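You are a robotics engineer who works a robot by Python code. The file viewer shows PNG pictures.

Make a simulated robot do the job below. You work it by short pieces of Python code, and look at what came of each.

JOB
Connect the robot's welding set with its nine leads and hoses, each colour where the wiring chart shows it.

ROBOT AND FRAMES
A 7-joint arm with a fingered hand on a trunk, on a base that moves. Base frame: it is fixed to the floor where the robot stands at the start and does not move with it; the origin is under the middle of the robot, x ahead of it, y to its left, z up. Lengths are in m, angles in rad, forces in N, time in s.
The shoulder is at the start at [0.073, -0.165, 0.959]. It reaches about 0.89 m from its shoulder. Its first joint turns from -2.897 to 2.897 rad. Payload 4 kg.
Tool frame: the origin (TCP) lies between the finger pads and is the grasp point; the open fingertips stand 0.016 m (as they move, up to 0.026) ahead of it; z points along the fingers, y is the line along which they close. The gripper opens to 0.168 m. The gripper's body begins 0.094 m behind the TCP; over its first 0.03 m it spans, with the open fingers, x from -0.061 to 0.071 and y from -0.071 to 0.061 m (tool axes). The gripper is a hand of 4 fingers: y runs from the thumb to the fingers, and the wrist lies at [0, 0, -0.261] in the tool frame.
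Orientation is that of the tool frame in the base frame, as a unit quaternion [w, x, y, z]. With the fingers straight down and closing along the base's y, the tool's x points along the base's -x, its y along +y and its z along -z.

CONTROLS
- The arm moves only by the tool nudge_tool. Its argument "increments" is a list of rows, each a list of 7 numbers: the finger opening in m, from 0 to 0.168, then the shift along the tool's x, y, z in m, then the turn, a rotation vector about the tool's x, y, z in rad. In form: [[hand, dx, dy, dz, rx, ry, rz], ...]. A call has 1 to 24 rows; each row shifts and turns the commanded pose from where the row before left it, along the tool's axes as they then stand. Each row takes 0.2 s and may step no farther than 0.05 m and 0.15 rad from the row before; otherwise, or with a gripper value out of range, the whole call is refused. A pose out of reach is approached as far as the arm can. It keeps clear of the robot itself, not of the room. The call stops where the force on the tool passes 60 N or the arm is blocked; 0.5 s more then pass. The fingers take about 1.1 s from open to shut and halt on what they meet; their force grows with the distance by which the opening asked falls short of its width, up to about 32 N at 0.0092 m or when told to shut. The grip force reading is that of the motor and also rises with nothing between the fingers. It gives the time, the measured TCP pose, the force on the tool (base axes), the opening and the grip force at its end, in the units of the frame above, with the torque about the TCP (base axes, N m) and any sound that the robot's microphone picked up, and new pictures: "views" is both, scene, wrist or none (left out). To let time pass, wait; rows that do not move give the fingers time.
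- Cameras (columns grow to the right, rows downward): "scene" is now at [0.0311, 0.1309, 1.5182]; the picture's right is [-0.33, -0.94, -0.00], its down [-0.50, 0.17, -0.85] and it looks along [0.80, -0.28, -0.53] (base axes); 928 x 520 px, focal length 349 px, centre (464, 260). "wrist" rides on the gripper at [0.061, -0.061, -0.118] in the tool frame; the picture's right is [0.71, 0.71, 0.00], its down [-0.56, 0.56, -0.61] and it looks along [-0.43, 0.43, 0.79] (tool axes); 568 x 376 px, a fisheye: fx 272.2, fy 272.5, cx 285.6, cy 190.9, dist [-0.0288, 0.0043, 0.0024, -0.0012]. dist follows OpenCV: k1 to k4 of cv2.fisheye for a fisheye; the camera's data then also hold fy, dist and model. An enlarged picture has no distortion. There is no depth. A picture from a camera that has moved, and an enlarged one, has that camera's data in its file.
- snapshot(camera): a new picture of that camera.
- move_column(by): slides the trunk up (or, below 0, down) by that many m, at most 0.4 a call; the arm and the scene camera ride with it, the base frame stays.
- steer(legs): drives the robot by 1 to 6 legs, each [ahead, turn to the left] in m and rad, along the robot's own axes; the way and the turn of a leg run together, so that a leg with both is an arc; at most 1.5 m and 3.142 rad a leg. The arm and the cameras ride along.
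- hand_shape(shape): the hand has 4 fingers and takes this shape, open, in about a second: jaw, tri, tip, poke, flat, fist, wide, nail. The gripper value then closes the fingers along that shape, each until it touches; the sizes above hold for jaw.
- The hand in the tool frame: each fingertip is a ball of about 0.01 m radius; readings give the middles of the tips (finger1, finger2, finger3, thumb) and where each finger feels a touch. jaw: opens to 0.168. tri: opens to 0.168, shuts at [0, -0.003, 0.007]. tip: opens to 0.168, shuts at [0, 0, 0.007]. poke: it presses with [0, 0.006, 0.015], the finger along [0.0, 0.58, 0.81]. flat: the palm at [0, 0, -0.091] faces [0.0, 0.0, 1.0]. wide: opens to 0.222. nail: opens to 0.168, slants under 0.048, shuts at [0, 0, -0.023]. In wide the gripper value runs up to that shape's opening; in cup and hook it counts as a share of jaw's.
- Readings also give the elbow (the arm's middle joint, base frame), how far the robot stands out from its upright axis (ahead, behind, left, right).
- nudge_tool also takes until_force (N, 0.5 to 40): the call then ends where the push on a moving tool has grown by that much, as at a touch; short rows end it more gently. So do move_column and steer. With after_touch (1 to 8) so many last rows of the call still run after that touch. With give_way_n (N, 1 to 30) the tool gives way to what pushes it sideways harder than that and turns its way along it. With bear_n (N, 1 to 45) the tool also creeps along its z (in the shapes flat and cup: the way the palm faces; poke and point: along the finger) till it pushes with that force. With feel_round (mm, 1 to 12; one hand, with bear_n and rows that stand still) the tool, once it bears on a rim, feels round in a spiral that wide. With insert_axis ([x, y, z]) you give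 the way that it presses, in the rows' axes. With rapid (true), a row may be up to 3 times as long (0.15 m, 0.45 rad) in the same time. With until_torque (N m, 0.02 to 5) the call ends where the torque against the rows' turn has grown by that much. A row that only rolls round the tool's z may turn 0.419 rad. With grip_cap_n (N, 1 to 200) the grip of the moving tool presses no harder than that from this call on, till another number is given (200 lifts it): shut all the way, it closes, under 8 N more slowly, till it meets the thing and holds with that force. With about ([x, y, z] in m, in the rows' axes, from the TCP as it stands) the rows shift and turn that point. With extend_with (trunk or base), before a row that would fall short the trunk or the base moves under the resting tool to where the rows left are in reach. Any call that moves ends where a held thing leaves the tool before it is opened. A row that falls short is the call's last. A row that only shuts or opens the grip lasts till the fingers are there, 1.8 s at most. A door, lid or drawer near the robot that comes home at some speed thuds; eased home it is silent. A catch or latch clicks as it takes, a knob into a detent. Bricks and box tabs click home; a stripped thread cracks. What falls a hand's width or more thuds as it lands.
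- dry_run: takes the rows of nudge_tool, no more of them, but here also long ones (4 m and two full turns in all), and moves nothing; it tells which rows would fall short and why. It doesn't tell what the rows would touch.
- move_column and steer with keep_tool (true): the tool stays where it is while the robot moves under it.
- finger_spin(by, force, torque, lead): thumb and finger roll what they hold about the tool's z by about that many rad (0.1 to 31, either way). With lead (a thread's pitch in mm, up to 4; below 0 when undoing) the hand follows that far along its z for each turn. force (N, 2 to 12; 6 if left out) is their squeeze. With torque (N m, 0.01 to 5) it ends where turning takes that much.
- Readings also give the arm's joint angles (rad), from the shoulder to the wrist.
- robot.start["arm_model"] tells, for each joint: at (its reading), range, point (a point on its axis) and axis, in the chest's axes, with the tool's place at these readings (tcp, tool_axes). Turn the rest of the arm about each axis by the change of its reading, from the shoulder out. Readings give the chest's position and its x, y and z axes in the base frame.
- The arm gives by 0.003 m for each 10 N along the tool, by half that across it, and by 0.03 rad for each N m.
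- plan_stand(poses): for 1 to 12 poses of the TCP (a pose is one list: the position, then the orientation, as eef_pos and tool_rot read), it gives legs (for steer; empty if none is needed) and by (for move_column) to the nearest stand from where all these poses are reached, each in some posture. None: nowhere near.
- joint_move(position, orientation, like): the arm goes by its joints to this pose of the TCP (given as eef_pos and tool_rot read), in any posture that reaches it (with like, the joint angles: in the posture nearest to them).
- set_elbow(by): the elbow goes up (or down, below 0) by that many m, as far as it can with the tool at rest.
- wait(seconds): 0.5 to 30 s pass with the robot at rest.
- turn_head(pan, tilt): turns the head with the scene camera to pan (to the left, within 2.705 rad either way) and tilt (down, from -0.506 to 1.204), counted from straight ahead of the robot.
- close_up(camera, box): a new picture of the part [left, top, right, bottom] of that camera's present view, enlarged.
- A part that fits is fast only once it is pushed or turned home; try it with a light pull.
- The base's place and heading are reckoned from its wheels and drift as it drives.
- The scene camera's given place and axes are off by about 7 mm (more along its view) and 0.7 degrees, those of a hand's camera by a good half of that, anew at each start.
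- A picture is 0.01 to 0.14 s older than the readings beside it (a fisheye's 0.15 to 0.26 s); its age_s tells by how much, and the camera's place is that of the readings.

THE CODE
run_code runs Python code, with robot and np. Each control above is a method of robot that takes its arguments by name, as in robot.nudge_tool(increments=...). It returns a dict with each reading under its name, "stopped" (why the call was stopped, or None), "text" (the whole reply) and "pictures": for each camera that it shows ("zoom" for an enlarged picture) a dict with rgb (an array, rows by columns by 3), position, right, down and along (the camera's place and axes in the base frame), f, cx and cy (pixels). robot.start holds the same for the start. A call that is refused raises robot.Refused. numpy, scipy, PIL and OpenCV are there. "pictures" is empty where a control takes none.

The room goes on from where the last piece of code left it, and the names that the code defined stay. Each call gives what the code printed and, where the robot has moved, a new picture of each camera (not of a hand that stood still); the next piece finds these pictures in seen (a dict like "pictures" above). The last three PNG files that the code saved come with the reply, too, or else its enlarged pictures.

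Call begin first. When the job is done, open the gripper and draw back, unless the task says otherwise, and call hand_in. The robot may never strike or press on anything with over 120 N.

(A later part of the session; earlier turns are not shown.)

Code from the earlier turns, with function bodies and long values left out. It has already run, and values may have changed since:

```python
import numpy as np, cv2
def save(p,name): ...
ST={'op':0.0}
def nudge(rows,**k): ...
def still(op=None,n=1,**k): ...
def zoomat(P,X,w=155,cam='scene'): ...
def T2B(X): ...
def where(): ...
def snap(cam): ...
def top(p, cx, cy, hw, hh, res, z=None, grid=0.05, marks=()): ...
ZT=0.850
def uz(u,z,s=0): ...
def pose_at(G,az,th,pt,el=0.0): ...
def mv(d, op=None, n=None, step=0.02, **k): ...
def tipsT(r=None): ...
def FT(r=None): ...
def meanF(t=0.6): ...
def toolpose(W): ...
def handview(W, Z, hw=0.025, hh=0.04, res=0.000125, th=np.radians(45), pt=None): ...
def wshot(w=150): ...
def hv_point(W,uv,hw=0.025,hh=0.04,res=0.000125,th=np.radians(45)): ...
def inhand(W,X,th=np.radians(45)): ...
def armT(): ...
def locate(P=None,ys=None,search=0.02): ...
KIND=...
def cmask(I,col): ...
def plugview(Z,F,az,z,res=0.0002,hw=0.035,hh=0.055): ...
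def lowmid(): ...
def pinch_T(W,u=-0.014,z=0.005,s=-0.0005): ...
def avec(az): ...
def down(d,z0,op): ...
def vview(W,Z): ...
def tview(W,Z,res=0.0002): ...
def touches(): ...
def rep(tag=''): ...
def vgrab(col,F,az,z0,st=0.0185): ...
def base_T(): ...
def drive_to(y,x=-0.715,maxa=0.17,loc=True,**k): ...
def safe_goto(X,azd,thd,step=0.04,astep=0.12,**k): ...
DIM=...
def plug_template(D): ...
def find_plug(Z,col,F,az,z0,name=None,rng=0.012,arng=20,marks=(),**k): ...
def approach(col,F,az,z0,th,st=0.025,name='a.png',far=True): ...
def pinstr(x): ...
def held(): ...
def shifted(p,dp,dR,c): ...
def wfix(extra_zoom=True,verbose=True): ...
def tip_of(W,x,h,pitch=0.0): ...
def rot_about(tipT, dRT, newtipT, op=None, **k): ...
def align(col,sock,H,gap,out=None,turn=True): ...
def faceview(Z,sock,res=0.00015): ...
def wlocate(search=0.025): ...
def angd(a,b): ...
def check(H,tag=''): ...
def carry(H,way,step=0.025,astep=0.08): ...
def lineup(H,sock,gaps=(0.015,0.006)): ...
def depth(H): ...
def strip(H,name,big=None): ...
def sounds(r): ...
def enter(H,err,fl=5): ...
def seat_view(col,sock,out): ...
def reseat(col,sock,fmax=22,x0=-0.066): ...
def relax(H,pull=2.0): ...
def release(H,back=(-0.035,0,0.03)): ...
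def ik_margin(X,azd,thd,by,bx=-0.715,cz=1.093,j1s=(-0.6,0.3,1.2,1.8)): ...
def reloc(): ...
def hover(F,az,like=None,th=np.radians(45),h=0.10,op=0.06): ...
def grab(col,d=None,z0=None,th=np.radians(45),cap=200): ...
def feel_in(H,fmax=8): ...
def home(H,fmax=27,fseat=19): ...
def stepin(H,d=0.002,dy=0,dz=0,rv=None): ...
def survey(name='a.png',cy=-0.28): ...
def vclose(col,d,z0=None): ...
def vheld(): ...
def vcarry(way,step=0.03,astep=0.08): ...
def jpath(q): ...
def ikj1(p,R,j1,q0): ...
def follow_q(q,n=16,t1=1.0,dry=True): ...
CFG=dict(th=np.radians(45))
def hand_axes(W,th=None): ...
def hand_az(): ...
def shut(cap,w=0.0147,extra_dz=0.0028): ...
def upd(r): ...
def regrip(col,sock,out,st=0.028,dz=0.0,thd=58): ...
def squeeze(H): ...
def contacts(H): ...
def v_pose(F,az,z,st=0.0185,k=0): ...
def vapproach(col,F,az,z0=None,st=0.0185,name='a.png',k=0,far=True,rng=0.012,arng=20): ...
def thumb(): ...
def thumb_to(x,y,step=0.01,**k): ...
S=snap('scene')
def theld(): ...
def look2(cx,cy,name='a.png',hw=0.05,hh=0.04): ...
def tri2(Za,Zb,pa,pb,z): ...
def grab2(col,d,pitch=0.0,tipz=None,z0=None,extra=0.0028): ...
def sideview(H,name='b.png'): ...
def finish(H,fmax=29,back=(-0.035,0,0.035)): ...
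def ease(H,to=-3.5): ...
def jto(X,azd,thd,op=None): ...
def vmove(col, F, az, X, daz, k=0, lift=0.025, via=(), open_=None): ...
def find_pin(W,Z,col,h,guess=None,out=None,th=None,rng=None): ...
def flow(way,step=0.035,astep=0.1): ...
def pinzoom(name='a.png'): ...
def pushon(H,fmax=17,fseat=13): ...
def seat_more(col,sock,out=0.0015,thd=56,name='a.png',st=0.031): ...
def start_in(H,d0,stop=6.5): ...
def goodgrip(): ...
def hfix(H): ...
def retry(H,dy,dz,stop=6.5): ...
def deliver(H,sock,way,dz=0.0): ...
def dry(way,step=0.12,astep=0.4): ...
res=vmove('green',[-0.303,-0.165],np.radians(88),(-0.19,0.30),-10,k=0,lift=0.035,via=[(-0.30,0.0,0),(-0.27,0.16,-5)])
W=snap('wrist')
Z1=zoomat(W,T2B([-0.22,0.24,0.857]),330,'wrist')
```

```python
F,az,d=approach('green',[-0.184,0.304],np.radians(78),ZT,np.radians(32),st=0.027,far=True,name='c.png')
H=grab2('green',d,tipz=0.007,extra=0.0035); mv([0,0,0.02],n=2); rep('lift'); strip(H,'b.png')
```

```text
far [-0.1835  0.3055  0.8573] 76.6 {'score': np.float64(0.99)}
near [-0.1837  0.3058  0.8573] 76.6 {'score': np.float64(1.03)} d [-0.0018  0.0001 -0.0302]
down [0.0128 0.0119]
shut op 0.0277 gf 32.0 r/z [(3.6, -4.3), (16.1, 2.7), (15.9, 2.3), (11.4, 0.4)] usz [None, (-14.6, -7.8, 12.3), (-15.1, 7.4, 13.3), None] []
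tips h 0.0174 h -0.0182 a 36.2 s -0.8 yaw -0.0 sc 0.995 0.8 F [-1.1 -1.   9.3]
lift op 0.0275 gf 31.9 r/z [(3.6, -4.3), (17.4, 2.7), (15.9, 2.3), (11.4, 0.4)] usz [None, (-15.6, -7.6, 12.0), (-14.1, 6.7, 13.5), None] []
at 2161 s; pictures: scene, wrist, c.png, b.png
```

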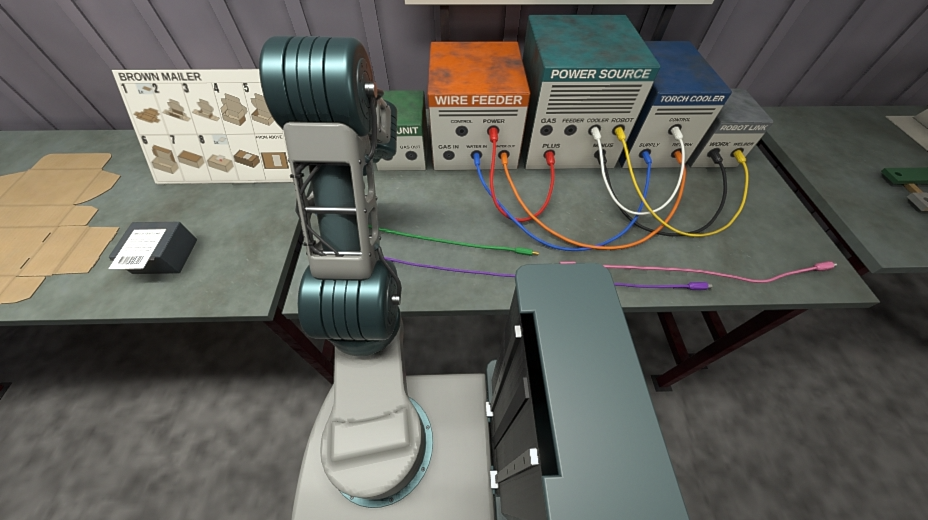

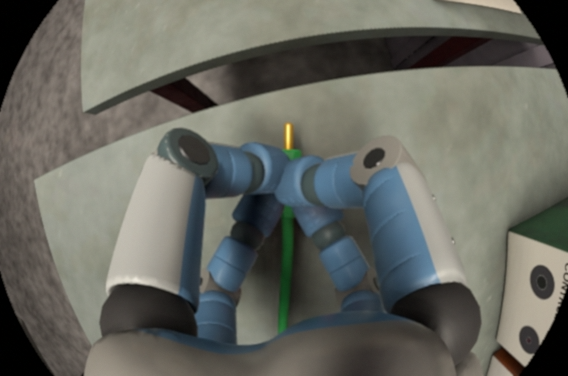

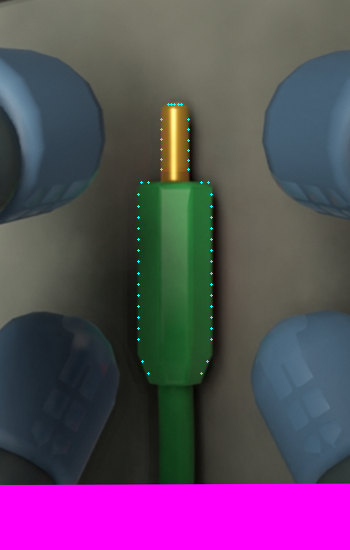

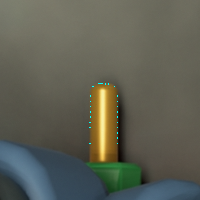

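```python
import inspect
names=[k for k,v in globals().items() if callable(v) and getattr(v,'__module__',None) in (None,'__main__',globals().get('__name__')) and inspect.isfunction(v)]
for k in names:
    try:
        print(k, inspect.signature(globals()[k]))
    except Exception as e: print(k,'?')
print(H)
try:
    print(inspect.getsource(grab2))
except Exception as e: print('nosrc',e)
r=robot.snapshot(camera='wrist')
print(r['text'][:1500])
```

```text
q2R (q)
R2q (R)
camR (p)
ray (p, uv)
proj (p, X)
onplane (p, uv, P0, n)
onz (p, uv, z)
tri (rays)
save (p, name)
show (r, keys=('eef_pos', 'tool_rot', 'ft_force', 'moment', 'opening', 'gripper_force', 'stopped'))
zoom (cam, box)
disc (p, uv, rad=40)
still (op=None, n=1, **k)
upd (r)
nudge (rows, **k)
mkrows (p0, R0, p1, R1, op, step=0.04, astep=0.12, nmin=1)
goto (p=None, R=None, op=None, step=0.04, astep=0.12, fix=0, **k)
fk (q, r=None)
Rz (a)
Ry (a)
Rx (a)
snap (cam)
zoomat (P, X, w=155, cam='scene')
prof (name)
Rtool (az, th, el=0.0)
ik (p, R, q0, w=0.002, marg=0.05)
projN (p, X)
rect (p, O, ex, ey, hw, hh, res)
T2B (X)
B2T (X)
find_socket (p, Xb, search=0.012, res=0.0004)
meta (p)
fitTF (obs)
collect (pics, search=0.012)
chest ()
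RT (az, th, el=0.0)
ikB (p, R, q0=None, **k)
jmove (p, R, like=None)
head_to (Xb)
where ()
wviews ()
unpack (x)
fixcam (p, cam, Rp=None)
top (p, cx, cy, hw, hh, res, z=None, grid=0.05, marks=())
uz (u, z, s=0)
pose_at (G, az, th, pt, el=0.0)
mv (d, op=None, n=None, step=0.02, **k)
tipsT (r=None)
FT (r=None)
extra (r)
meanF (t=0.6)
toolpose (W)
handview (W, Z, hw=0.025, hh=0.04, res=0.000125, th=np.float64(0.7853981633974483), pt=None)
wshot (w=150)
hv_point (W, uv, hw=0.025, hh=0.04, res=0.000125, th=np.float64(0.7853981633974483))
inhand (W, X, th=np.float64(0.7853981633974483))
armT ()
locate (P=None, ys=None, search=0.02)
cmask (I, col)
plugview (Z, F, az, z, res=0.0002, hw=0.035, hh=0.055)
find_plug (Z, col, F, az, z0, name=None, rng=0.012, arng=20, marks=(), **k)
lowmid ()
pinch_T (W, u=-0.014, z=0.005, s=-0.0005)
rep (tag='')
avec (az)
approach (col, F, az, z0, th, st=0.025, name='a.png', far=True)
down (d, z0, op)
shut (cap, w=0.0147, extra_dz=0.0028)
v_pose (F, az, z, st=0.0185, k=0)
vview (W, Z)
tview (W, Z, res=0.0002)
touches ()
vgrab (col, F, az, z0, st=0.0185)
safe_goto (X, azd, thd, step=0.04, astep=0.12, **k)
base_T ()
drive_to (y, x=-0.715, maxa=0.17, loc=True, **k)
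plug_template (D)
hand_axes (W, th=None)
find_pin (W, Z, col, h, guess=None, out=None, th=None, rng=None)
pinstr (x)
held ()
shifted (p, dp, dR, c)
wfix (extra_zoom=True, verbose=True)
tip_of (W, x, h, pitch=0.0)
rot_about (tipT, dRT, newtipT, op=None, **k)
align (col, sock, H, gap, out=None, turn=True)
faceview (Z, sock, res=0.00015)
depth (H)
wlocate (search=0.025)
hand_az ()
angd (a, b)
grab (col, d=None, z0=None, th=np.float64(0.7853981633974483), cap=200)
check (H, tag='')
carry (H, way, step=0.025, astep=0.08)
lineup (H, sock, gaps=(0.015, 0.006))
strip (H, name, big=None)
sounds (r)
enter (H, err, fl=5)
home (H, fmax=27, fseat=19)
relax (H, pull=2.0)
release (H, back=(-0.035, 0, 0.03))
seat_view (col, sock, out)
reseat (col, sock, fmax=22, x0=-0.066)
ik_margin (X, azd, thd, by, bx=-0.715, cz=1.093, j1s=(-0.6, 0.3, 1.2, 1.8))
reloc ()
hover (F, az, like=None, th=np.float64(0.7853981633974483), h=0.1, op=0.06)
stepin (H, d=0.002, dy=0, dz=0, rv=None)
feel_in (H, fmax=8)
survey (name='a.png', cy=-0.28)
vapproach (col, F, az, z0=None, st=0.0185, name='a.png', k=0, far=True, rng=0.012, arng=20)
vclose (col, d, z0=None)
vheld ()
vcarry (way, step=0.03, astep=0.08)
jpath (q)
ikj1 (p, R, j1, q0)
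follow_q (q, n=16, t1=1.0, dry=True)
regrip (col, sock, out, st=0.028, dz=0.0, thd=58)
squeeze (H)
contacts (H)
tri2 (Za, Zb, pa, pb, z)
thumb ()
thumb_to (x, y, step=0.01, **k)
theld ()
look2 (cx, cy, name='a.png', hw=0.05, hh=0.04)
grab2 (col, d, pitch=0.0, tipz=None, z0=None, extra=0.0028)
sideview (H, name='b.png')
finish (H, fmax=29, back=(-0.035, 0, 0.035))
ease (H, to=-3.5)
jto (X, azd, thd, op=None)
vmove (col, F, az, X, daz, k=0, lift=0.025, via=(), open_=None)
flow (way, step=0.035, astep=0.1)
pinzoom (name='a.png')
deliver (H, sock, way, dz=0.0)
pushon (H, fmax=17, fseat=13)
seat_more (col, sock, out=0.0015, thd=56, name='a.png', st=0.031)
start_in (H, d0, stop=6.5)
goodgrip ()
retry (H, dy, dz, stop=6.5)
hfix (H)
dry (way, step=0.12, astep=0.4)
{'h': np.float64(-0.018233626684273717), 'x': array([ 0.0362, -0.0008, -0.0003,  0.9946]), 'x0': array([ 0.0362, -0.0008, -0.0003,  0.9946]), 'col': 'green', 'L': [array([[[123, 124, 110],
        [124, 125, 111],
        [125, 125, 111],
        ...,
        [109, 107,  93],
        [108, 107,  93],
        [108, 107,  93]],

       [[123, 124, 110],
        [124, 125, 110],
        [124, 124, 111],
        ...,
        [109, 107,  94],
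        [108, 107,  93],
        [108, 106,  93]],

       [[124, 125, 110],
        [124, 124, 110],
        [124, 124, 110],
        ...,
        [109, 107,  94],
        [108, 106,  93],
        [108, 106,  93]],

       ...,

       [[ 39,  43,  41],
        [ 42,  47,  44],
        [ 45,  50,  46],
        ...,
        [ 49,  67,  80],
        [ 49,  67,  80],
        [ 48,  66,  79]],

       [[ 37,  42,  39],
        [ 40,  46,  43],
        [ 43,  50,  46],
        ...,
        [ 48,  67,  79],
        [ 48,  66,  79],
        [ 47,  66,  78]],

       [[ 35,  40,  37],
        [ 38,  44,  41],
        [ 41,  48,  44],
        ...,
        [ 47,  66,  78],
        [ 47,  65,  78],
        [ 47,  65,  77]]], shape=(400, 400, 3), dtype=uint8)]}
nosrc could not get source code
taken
at 2163 s; pictures: none, as the robot has not moved
```

```python
rep('now')
print(contacts(H), goodgrip())
print(tipsT())
print(where())
print(base_T())
W=snap('wrist'); save(W,'a.png')
S=snap('scene'); save(S,'b.png')
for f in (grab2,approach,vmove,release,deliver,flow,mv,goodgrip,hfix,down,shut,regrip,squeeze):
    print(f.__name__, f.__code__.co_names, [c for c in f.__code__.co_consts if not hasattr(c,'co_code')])
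```

```text
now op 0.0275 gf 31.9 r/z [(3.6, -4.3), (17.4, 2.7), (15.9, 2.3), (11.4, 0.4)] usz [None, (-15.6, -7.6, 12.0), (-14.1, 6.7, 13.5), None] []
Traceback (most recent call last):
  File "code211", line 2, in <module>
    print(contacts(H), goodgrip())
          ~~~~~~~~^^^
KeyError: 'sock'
at 2163 s; pictures: none, as the robot has not moved
```

```python
print(goodgrip())
print(tipsT())
print(where())
print(base_T())
W=snap('wrist'); save(W,'a.png')
S=snap('scene'); save(S,'b.png')
import dis
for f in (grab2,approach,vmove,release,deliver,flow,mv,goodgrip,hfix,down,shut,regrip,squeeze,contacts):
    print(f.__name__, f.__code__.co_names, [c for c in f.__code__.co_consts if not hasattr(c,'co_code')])
```

```text
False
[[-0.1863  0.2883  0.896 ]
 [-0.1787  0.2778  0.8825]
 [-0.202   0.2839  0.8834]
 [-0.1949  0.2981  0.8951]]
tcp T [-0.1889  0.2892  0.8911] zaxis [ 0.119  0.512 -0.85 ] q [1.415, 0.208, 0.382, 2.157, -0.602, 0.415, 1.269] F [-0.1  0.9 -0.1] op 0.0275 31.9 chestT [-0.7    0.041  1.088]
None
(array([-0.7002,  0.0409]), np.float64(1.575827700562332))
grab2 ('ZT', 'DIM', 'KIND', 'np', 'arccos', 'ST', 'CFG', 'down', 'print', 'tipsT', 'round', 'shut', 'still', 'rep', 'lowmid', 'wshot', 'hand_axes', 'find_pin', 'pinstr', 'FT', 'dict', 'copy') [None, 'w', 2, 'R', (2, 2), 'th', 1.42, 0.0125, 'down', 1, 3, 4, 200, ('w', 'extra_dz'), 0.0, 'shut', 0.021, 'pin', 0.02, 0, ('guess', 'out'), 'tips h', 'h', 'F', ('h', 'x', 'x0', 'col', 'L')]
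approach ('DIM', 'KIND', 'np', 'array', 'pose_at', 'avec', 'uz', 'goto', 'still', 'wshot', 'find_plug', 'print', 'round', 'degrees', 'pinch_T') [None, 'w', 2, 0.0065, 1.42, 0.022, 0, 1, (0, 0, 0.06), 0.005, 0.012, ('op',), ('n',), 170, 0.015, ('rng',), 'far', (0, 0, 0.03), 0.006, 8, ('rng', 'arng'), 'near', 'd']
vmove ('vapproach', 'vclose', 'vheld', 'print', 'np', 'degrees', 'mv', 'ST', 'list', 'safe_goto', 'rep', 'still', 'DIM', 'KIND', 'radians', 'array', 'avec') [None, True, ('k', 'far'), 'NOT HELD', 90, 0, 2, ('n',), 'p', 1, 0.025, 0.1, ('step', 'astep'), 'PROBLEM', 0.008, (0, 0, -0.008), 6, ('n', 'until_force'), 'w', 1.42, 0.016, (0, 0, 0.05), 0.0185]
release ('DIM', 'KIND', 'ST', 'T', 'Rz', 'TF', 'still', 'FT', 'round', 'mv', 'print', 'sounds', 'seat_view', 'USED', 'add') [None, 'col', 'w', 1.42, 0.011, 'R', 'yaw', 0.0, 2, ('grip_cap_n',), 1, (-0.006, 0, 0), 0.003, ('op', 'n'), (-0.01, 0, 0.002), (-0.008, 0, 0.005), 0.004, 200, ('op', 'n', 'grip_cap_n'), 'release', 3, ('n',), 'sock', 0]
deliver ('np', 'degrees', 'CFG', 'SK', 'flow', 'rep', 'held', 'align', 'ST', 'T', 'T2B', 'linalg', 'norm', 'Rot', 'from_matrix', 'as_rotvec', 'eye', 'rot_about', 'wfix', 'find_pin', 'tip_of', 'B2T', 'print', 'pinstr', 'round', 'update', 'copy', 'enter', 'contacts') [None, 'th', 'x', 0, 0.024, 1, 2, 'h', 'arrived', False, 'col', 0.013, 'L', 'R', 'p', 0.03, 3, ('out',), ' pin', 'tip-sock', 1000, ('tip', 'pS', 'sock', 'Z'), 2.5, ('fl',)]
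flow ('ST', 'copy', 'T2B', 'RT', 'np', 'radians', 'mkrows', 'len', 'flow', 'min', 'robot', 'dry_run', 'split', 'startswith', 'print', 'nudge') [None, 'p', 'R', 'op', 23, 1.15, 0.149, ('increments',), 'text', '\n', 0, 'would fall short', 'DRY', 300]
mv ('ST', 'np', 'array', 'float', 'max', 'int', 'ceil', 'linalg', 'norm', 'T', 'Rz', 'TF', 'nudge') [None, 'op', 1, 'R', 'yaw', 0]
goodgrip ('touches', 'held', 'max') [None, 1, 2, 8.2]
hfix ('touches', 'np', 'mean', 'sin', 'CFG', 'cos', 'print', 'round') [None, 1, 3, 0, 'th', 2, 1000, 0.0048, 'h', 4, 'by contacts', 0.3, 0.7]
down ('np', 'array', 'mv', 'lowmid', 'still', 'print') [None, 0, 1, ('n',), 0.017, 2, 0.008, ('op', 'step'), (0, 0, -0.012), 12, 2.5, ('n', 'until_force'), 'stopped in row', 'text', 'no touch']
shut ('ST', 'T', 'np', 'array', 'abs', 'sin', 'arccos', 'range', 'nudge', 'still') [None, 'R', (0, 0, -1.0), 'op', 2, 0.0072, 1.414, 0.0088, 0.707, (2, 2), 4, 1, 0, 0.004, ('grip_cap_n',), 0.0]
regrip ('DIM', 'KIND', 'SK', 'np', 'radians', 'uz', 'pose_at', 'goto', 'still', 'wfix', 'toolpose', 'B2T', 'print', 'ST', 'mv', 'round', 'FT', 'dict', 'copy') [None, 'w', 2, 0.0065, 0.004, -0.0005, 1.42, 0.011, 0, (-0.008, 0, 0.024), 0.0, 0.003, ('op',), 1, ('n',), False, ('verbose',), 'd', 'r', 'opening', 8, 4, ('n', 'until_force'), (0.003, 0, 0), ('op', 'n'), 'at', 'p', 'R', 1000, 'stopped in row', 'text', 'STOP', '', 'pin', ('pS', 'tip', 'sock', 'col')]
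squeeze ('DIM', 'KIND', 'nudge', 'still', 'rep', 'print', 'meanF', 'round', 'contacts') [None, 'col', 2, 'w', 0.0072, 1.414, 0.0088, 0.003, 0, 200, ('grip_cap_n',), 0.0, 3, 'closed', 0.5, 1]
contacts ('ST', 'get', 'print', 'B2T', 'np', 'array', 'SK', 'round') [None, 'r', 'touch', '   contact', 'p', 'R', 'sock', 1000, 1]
at 2165 s; pictures: a.png, b.png
```

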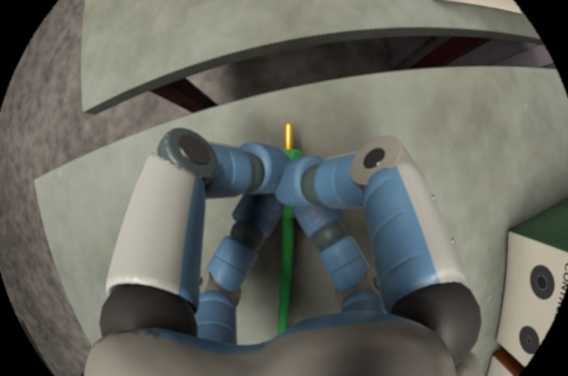

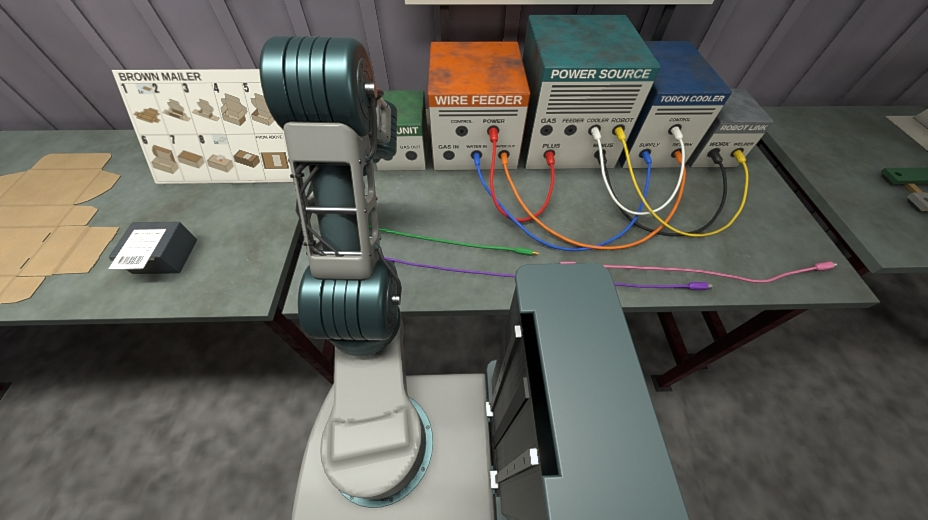

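```python
def short_dis(f):
    out=[];line=None;cur=[]
    for i in dis.get_instructions(f):
        ln=i.positions.lineno if i.positions else None
        if ln!=line and cur:
            out.append(' '.join(cur));cur=[]
        line=ln
        o=i.opname
        if o in('RESUME','PUSH_NULL','PRECALL','COPY','POP_TOP','NOT_TAKEN','TO_BOOL'):continue
        if o.startswith('LOAD'): cur.append(i.argrepr.replace(' + NULL|self','').replace(' + NULL','').replace('NULL + ','').replace('NULL|self + ','') if 'ATTR' not in o else '.'+str(i.argval))
        elif o.startswith('STORE'): cur.append('=>'+i.argrepr)
        elif o=='BINARY_OP' or o=='COMPARE_OP': cur.append(i.argrepr)
        elif o.startswith('CALL'): cur.append('call%s'%(i.arg if i.arg is not None else ''))
        elif o=='BINARY_SUBSCR': cur.append('[]')
        else: cur.append(o.lower()+(str(i.arg) if i.arg is not None and 'BUILD' in o else ''))
    out.append(' '.join(cur))
    print('def',f.__name__);print('\n'.join('   '+l for l in out))
for f in (grab2,down,shut,lowmid,approach,uz,pose_at,touches): short_dis(f)
print(DIM,KIND,CFG)
```

```text
def grab2
   z0 pop_jump_if_not_none ZT jump_forward z0 =>z0 DIM KIND col [] [] =>D, tipz pop_jump_if_not_none D 'w' [] 2 / jump_forward tipz =>tipz
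   np .arccos ST 'R' [] (2, 2) [] unary_negative call1 =>thw, thw pitch - CFG 'th' =>
   d pop_jump_if_none down d, z0 D 'w' [] 1.42 * 0.0125 + call3 print 'down' tipsT call0 1 3 build_slice2 2 build_tuple2 [] z0 - .round 4 call1 call2
   shut 200 D 'w' [] extra ('w', 'extra_dz') call3 =>r still 0.0 1 call2 rep 'shut' call1 lowmid call0 =>lm
   wshot call0 unpack_sequence =>W0, Z0 hand_axes W0 call1 unpack_sequence =>p_, a_ =>s_, u_
   z0, tipz + p_ 2 [] - a_ 2 [] 0.021 D 'pin' [] + * - u_ 2 [] / =>h build_list0 =>L
   find_pin W0, Z0 col h 0.02 D 'pin' [] + 0 0 1 build_tuple4 L ('guess', 'out') call6 unpack_sequence =>x =>sc print 'tips h' round lm 2 [] z0 - 4 call2 'h' round h 4 call2 pinstr x call1 round sc 2 call2 'F' FT call0 .round 1 call1 call8
   dict h x x .copy call0 col L ('h', 'x', 'x0', 'col', 'L') call5 return_value
def down
   np .array d 0 [] d 1 [] 0 build_list3 call1 =>d mv d 1 ('n',) call2
   mv 0 0 z0 0.017 + lowmid call0 2 [] - build_list3 op 0.008 ('op', 'step') call3 still op 1 call2
   mv build_list0 (0, 0, -0.012) list_extend 12 2.5 ('n', 'until_force') call3 =>r
   'stopped in row' r 'text' [] contains_op pop_jump_if_false print 'no touch' lowmid call0 call2 return_const return_const
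def shut
   ST 'R' [] .T np .array build_list0 (0, 0, -1.0) list_extend call1 @ =>d ST 'op' [] =>op0 2 w 2 / 0.0072 + 1.414 * 0.0088 - * =>oc
   op0, oc - 2 / 0.707 * abs np .sin np .arccos ST 'R' [] (2, 2) [] unary_negative call1 call1 call1 * extra_dz + =>tot
   4 =>n range n call1 get_iter i swap build_list0 swap get_iter for_iter =>i, op0 oc, op0 - i 1 + * n / + build_list1 d, tot * n / list_extend 0 list_append 0 list_append 0 list_append list_append jump_backward end_for =>rows =>i
   nudge rows, oc 0.004 - 0 0 0 0 0 0 build_list7 build_list1 + cap ('grip_cap_n',) call2 still 0.0 1 call2 =>r, r return_value
   swap
   swap =>i reraise
def lowmid
   tipsT call0 =>t, t 1 [] t 2 [] + 2 / return_value
def approach
   DIM KIND col [] [] =>D, D 'w' [] 2 / 0.0065 + unary_negative =>u, D 'w' [] 1.42 * 0.022 + =>op
   np .array F 0 [] F 1 [] z0, D 'w' [] 2 / + build_list3 call1 =>F
   far pop_jump_if_false
   pose_at F, st avec az call1 * - build_list0 (0, 0, 0.06) list_extend + az, th uz u 0.005 call2 call4 unpack_sequence =>p, R goto p, R op 0.012 + ('op',) call3 still 2 ('n',) call1
   wshot 170 call1 unpack_sequence =>W, Z find_plug Z, col F, az z0 0.015 ('rng',) call6 unpack_sequence =>F, az =>info print 'far' F round np .degrees az call1 1 call2 info call4
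   pose_at F, st avec az call1 * - build_list0 (0, 0, 0.03) list_extend + az, th uz u 0.005 call2 call4 unpack_sequence =>p, R goto p, R op ('op',) call3 still 2 ('n',) call1
   wshot call0 unpack_sequence =>W, Z find_plug Z, col F, az z0, name 0.006 8 ('rng', 'arng') call8 unpack_sequence =>F, az =>info, F st avec az call1 * - pinch_T W, u call2 - =>d print 'near' F round np .degrees az call1 1 call2 info 'd' d call6
   F, az d build_tuple3 return_value
def uz
   np .array u, s - 1.4142135623730951 / u unary_negative s - 1.4142135623730951 / z build_list3 call1 return_value
def pose_at
   RT az, th el call3 =>R T2B G call1 R, pt @ - R build_tuple2 return_value
def touches
   build_list0 =>out
   ST 'r' [] .get 'touch' call1 pop_jump_if_true build_list0 get_iter for_iter =>x
   out .append x pop_jump_if_not_none None jump_forward round x 0 [] x 1 [] - 1.4142135623730951 / 1000 * 1 call2 round x 0 [] unary_negative x 1 [] - 1.4142135623730951 / 1000 * 1 call2 round x 2 [] 1000 * 1 call2 build_tuple3 call1 jump_backward
   end_for
   out return_value
{'hose': {'w': 0.0147, 'L': 0.04, 'pin': 0.016, 'pd': 0.0055}, 'power': {'w': 0.02, 'L': 0.04, 'pin': 0.018, 'pd': 0.0086}, 'ctl': {'w': 0.0166, 'L': 0.04, 'pin': 0.012, 'pd': 0.0115}} {'orange': 'hose', 'blue': 'hose', 'green': 'hose', 'red': 'power', 'black': 'power', 'pink': 'ctl', 'purple': 'ctl', 'yellow': 'ctl', 'white': 'ctl'} {'th': np.float64(0.5551285031974843)}
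at 2165 s; pictures: none, as the robot has not moved
```

```python
r=mv([0,-0.0,-0.02],n=10,until_force=2.5)
print(r['text'].split('\n')[0][:200]); print(lowmid(),FT())
r=still(0.036,2,grip_cap_n=200)
mv([0,0,0.02],n=2)
F,az,d=approach('green',np.array([-0.184,0.306]),np.radians(77),ZT,np.radians(33),st=0.027,far=True)
```

```text
t: 2169.6
[-0.1904  0.2802  0.8682] [0.1675 0.3193 0.4   ]
far [-0.183   0.3076  0.8573] 76.2 {'score': np.float64(1.0)}
near [-0.185   0.3086  0.8573] 76.1 {'score': np.float64(0.98)} d [-0.0021  0.0019 -0.028 ]
at 2174 s; pictures: scene, wrist, a.png
```

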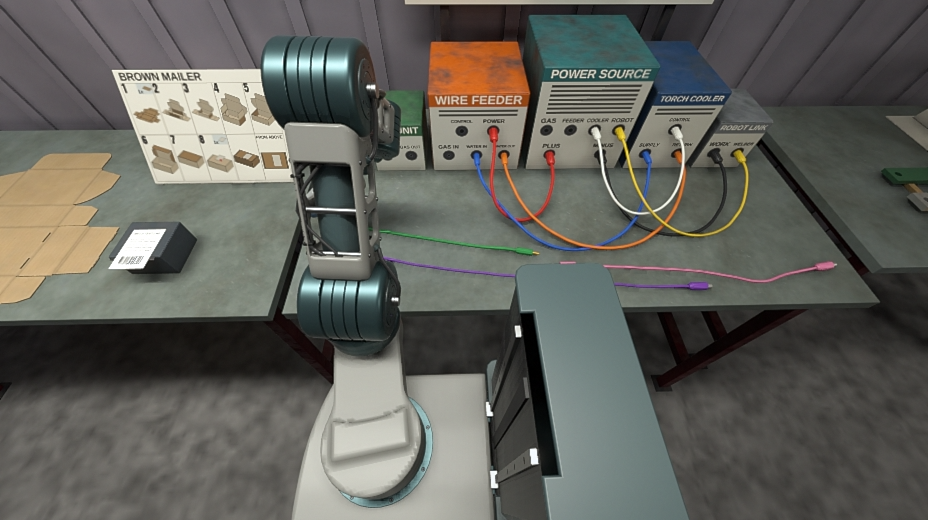

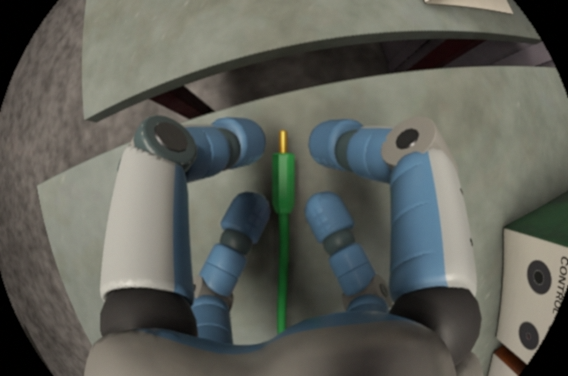

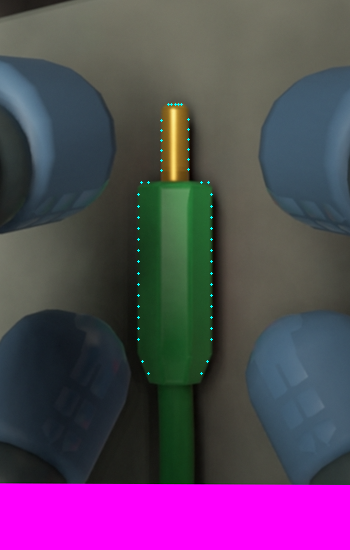

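```python
CFG['th']=np.arccos(-ST['R'][2,2])
down(d,ZT,0.0147*1.42+0.0125); print('down',(tipsT()[1:3,2]-ZT).round(4),FT().round(1))
Rr=ST['R']; dn=Rr.T@np.array([0,0,-1.0])
op=ST['op']
for i in range(6):
    op-=0.0032 if i<3 else 0.0032
    k=0.0016*0.707*np.sin(CFG['th'])+0.0002 if i<4 else 0
    r=nudge([[op,*(dn*k),0,0,0],[op,0,0,0,0,0,0]],grip_cap_n=5)
    rep('op%.4f'%op); print('   h',(tipsT()[1:3,2]-ZT).round(4),FT().round(1))
    t=touches()
    if t[1] is not None and t[2] is not None and abs(t[1][1])<8.5 and ST['r']['gripper_force']>4: break
```

```text
down [0.0106 0.0111] [ 0.1 -0.5  1.3]
op0.0302 op 0.0305 gf 0.1 r/z [(25.1, 6.4), (23.4, 6.4), (24.2, 6.9), (25.1, 6.7)] usz [None, (-21.9, -13.7, 16.8), (-21.4, 12.9, 18.3), None] []
   h [0.0125 0.0118] [ 0.5 -0.6  1.1]
op0.0270 op 0.0262 gf 0.0 r/z [(21.0, 6.3), (23.4, 7.0), (22.9, 6.8), (22.8, 6.8)] usz [None, (-18.5, -9.3, 12.6), (-18.1, 10.0, 12.9), None] []
   h [0.0116 0.012 ] [-0.5  0.4  1.8]
op0.0238 op 0.0258 gf 4.9 r/z [(16.4, 4.2), (20.6, 5.4), (21.5, 5.9), (18.3, 6.0)] usz [None, (-15.3, -7.6, 6.8), (-15.5, 6.9, 6.8), None] []
   h [0.0127 0.0119] [ 0.1 -0.1  0.2]
at 2181 s; pictures: scene, wrist
```

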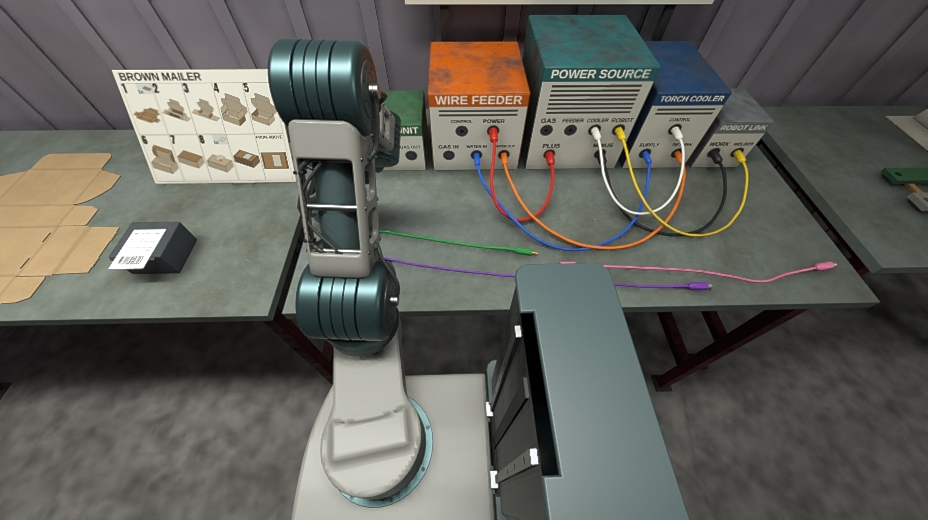

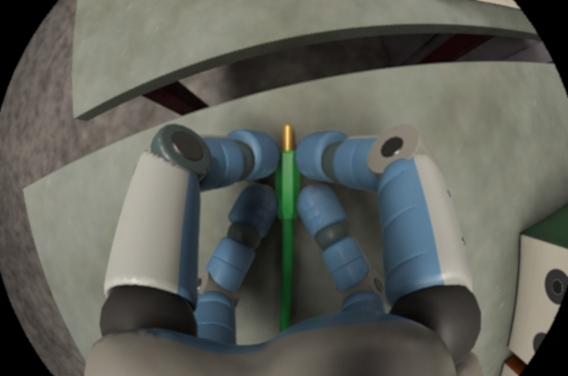

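```python
r=mv([0,0,-0.003],n=6,until_force=4)
rep('pressed'); print('   h',(tipsT()[1:3,2]-ZT).round(4),FT().round(1))
for cap in (8,12):
    r=still(0.0,2,grip_cap_n=cap)
    rep('cap%d'%cap); print('   h',(tipsT()[1:3,2]-ZT).round(4),FT().round(1))
```

```text
pressed op 0.0235 gf 0.0 r/z [(21.4, 6.3), (22.3, 6.9), (21.7, 7.3), (22.2, 6.9)] usz [None, (-17.7, -8.8, 10.8), (-16.1, 7.8, 9.0), None] ["stopped in row 2: the force on the tool changed by as much as was asked; the commanded pose now lies on the row's line, as far along as the tool got"]
   h [0.0129 0.0129] [0.5 0.3 2.6]
cap8 op 0.0068 gf 7.7 r/z [(10.8, 7.3), (19.6, 5.7), (20.1, 5.6), (9.6, 5.7)] usz [None, (-15.0, -7.5, 8.2), (-14.9, 7.8, 7.5), None] []
   h [0.0132 0.013 ] [ 0.4 -0.6 -0.2]
cap12 op 0.0082 gf 12.0 r/z [(10.8, 7.3), (19.6, 6.7), (18.5, 6.3), (7.3, 6.1)] usz [None, (-14.3, -7.9, 7.7), (-14.7, 8.8, 8.4), None] []
   h [0.0121 0.013 ] [-1.1  0.2 -0.9]
at 2184 s; pictures: scene, wrist
```

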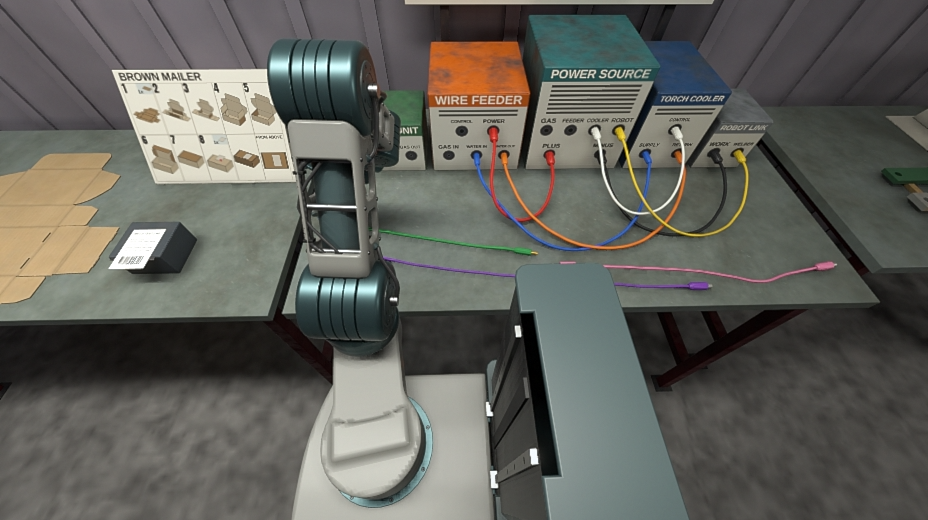

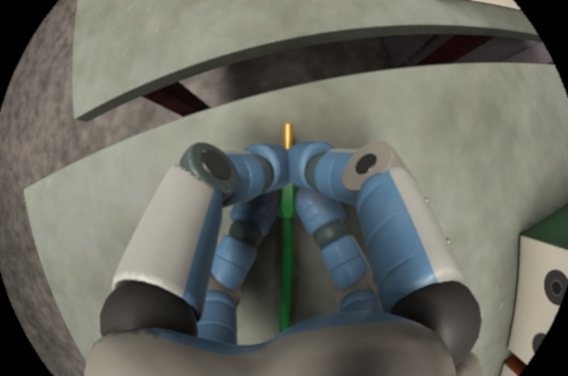

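```python
mv([0,0,0.012],n=2); rep('lift')
for cap in (18,25,200):
    r=still(0.0,2,grip_cap_n=cap)
    rep('cap%d'%cap); print('   h',(tipsT()[1:3,2]-ZT).round(4),FT().round(1))
    t=touches()
    if t[1] is None or max(t[1][2],t[2][2])>9.5: break
```

```text
lift op 0.0082 gf 12.3 r/z [(10.8, 7.3), (19.6, 6.7), (18.5, 6.3), (7.3, 6.1)] usz [None, (-14.8, -7.6, 8.1), (-14.6, 7.1, 7.9), None] []
cap18 op 0.0081 gf 9.3 r/z [(10.3, 6.2), (19.6, 6.7), (18.5, 6.3), (7.3, 6.1)] usz [None, (-14.8, -8.3, 7.8), (-14.4, 7.6, 8.0), None] []
   h [0.0241 0.025 ] [ 1.7 -0.4  0. ]
cap25 op 0.0082 gf 16.2 r/z [(10.3, 6.2), (19.6, 6.7), (18.5, 6.3), (7.3, 6.1)] usz [None, (-15.2, -7.6, 8.5), (-15.0, 7.4, 7.7), None] []
   h [0.024  0.0249] [ 0.4 -0.1 -0.2]
   !! STOPPED stopped in row 2: the held thing left the tool; the commanded pose is now the measured one
   ! stopped in row 2: the held thing left the tool; the commanded pose is now the measured one
cap200 op 0.0076 gf 27.6 r/z [(8.6, 6.6), (15.4, 4.8), (14.4, 5.1), (7.7, 4.7)] usz [None, (-13.9, -7.6, 14.9), (-14.0, 6.6, 15.3), None] ['stopped in row 2: the held thing left the tool; the commanded pose is now the measured one']
   h [0.0275 0.0278] [-0.7  0.9 -0.5]
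at 2188 s; pictures: scene, wrist
```

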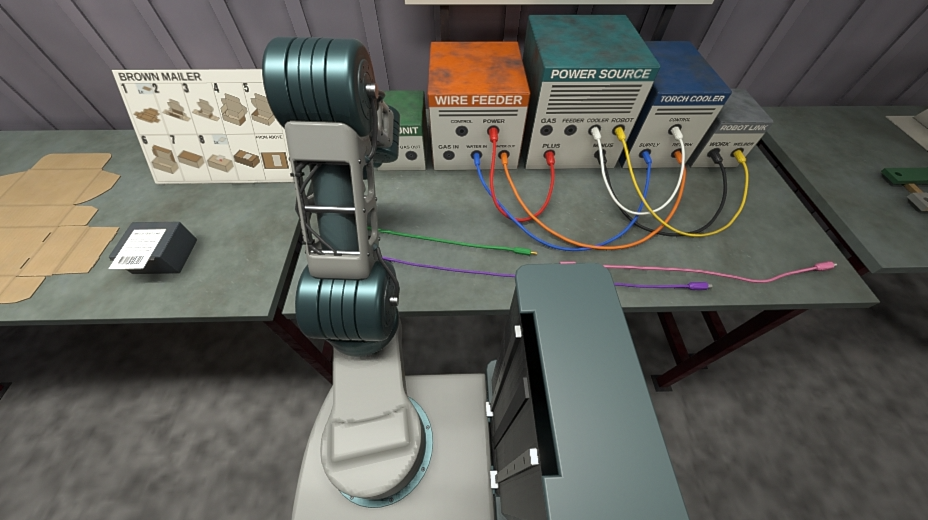

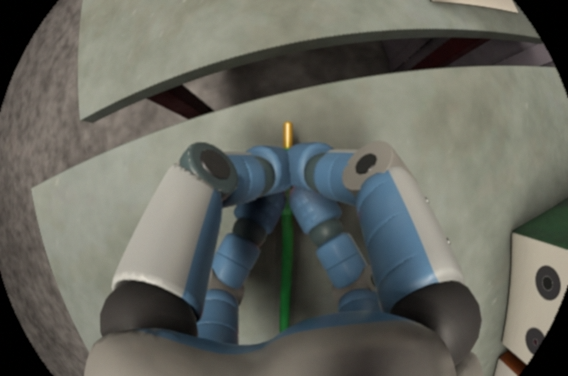

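```python
r=mv([0,-0.0,-0.016],n=8,until_force=2.0)
print(lowmid(),FT())
r=still(0.036,2,grip_cap_n=200)
mv([0,0,0.02],n=2)
F,az,d=approach('green',F,az,ZT,np.radians(33),st=0.027,far=False)
def softshut(w,cap=16,verbose=True):
    CFG['th']=np.arccos(-ST['R'][2,2])
    dn=ST['R'].T@np.array([0,0,-1.0]); op=ST['op']
    for i in range(7):
        op-=0.0032
        k=0.0016*0.707*np.sin(CFG['th'])+0.0003 if i<3 else 0
        r=nudge([[op,*(dn*k),0,0,0],[op,0,0,0,0,0,0]],grip_cap_n=5)
        t=touches()
        if verbose: rep('op%.4f'%op); print('   h',(tipsT()[1:3,2]-ZT).round(4),FT().round(1))
        if t[1] is not None and t[2] is not None and abs(t[1][1])<w*500+1.2 and abs(t[2][1])<w*500+1.2 and ST['r']['gripper_force']>4: break
    for c in (8,cap):
        still(0.0,2,grip_cap_n=c); rep('cap%d'%c)
def findheld(col,tipz,z0=None):
    z0=ZT if z0 is None else z0
    D=DIM[KIND[col]]
    W0,Z0=wshot(); p_,a_,s_,u_=hand_axes(W0)
    h=(z0+tipz-p_[2]-a_[2]*(0.021+D['pin']))/u_[2]; L=[]
    x,sc=find_pin(W0,Z0,col,h,guess=(0.02+D['pin'],0,0,1),out=L)
    print('h',round(h,4),pinstr(x),round(sc,2),'F',FT().round(1))
    return dict(h=h,x=x,x0=x.copy(),col=col,L=L)
down(d,ZT,0.0147*1.42+0.0125); print('down',(tipsT()[1:3,2]-ZT).round(4),FT().round(1))
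softshut(0.0147,16)
H=findheld('green',0.0074)
```

```text
[-0.1901  0.2863  0.8708] [ 0.4397 -0.3559  1.    ]
near [-0.1824  0.3121  0.8573] 76.1 {'score': np.float64(1.07)} d [ 0.0026  0.0035 -0.0294]
down [0.0115 0.0117] [-0.7 -0.6  0.8]
op0.0302 op 0.0293 gf 0.1 r/z [(22.7, 5.3), (22.9, 6.1), (24.1, 5.5), (24.3, 6.6)] usz [] []
   h [0.0143 0.0146] [-0.3 -1.2 -0.1]
Traceback (most recent call last):
  File "code218", line 27, in <module>
    softshut(0.0147,16)
    ~~~~~~~~^^^^^^^^^^^
  File "code218", line 15, in softshut
    if t[1] is not None and t[2] is not None and abs(t[1][1])<w*500+1.2 and abs(t[2][1])<w*500+1.2 and ST['r']['gripper_force']>4: break
       ~^^^
IndexError: list index out of range
at 2200 s; pictures: scene, wrist, a.png
```

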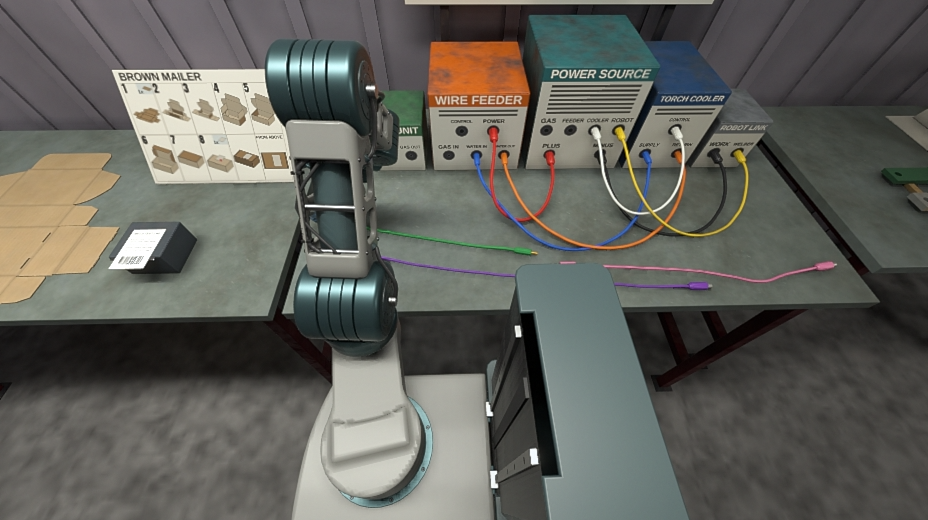

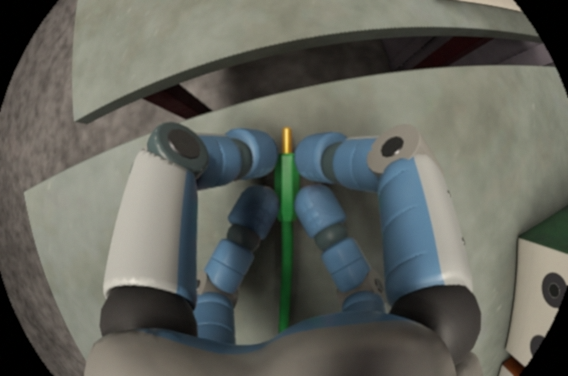

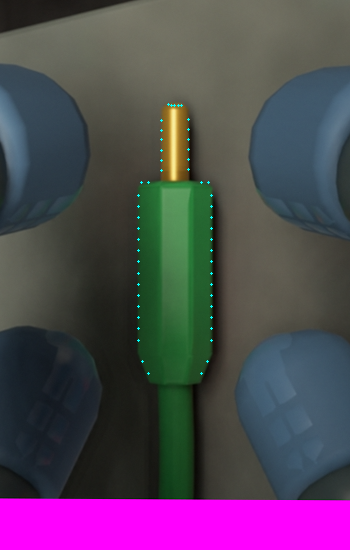

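```python
def T4():
    t=touches()
    return t if len(t)==4 else [None]*4
def settle(fmin=1.5,maxd=0.007):
    for i in range(int(maxd/0.0007)):
        t=T4()
        f=meanF(0.5)[2] if (t[1] is not None or t[2] is not None) else 0
        if t[1] is not None and t[2] is not None and f>fmin: break
        if f>4: break
        mv([0,0,-0.0007],n=1)
    rep('settled'); print('   h',(tipsT()[1:3,2]-ZT).round(4),round(f,1))
def softshut(w,cap=16,verbose=True,first=True):
    CFG['th']=np.arccos(-ST['R'][2,2])
    dn=ST['R'].T@np.array([0,0,-1.0]); op=ST['op']
    oc=2*((w/2+0.0072)*1.414-0.0088)
    for i in range(7):
        op-=0.0032
        k=0.0016*0.707*np.sin(CFG['th'])+0.0002 if op>oc-0.001 else 0
        r=nudge([[op,*(dn*k),0,0,0],[op,0,0,0,0,0,0]],grip_cap_n=5)
        t=T4()
        if verbose: rep('op%.4f'%op); print('   h',(tipsT()[1:3,2]-ZT).round(4),FT().round(1))
        if t[1] is not None and t[2] is not None and abs(t[1][1])<w*500+1.2 and abs(t[2][1])<w*500+1.2 and ST['r']['gripper_force']>4: break
    for c in (8,cap):
        still(0.0,2,grip_cap_n=c); rep('cap%d'%c)
print(ST['op'])
settle()
softshut(0.0147,16)
H=findheld('green',0.0074)
```

```text
0.030174
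settled op 0.0301 gf 0.1 r/z [(23.9, 7.0), (24.1, 6.1), (23.3, 6.2), (24.3, 6.6)] usz [None, (-22.1, -13.2, 15.9), (-21.6, 14.0, 16.9), None] []
   h [0.0119 0.012 ] 2.6
op0.0270 op 0.0268 gf 0.1 r/z [(23.5, 6.6), (22.8, 7.1), (22.8, 7.0), (22.7, 7.0)] usz [None, (-18.7, -11.6, 15.2), (-20.0, 11.0, 14.8), None] []
   h [0.011 0.011] [ 0.3 -0.6  4. ]
op0.0238 op 0.024 gf 0.1 r/z [(21.3, 7.2), (21.0, 7.0), (20.8, 7.7), (21.7, 6.4)] usz [None, (-17.3, -9.9, 12.0), (-17.5, 9.4, 12.1), None] []
   h [0.0105 0.0101] [ 0.9 -0.   4.8]
op0.0206 op 0.0217 gf 0.1 r/z [(18.2, 5.5), (21.0, 7.0), (20.8, 7.7), (19.3, 6.2)] usz [None, (-15.8, -7.4, 9.9), (-16.8, 8.7, 9.7), None] []
   h [0.0105 0.0102] [-0.4 -2.   3.7]
op0.0174 op 0.0211 gf 4.7 r/z [(12.6, 2.8), (20.4, 5.8), (20.7, 6.4), (14.9, 4.2)] usz [None, (-14.8, -8.6, 8.6), (-15.1, 7.7, 7.6), None] []
   h [0.0114 0.0109] [-0.3 -0.9  2.5]
op0.0142 op 0.02 gf 5.2 r/z [(12.2, 5.1), (19.5, 6.7), (20.7, 6.4), (14.4, 4.2)] usz [None, (-14.0, -8.3, 8.5), (-15.0, 8.1, 7.7), None] []
   h [0.0113 0.0111] [-0.2 -0.2  3.3]
cap8 op 0.0196 gf 7.5 r/z [(9.3, 2.8), (19.8, 5.6), (20.7, 6.4), (12.9, 3.9)] usz [None, (-14.3, -7.8, 7.0), (-15.0, 8.2, 6.4), None] []
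cap16 op 0.0205 gf 15.9 r/z [(8.7, 0.5), (19.5, 5.6), (19.4, 5.9), (10.5, 2.3)] usz [None, (-14.0, -7.2, 6.6), (-13.6, 6.7, 6.9), None] []
h -0.0156 a 36.6 s -0.4 yaw -0.0 sc 0.982 0.82 F [ 1.  -1.   1.3]
at 2217 s; pictures: scene, wrist, 2710_zoom.png
```

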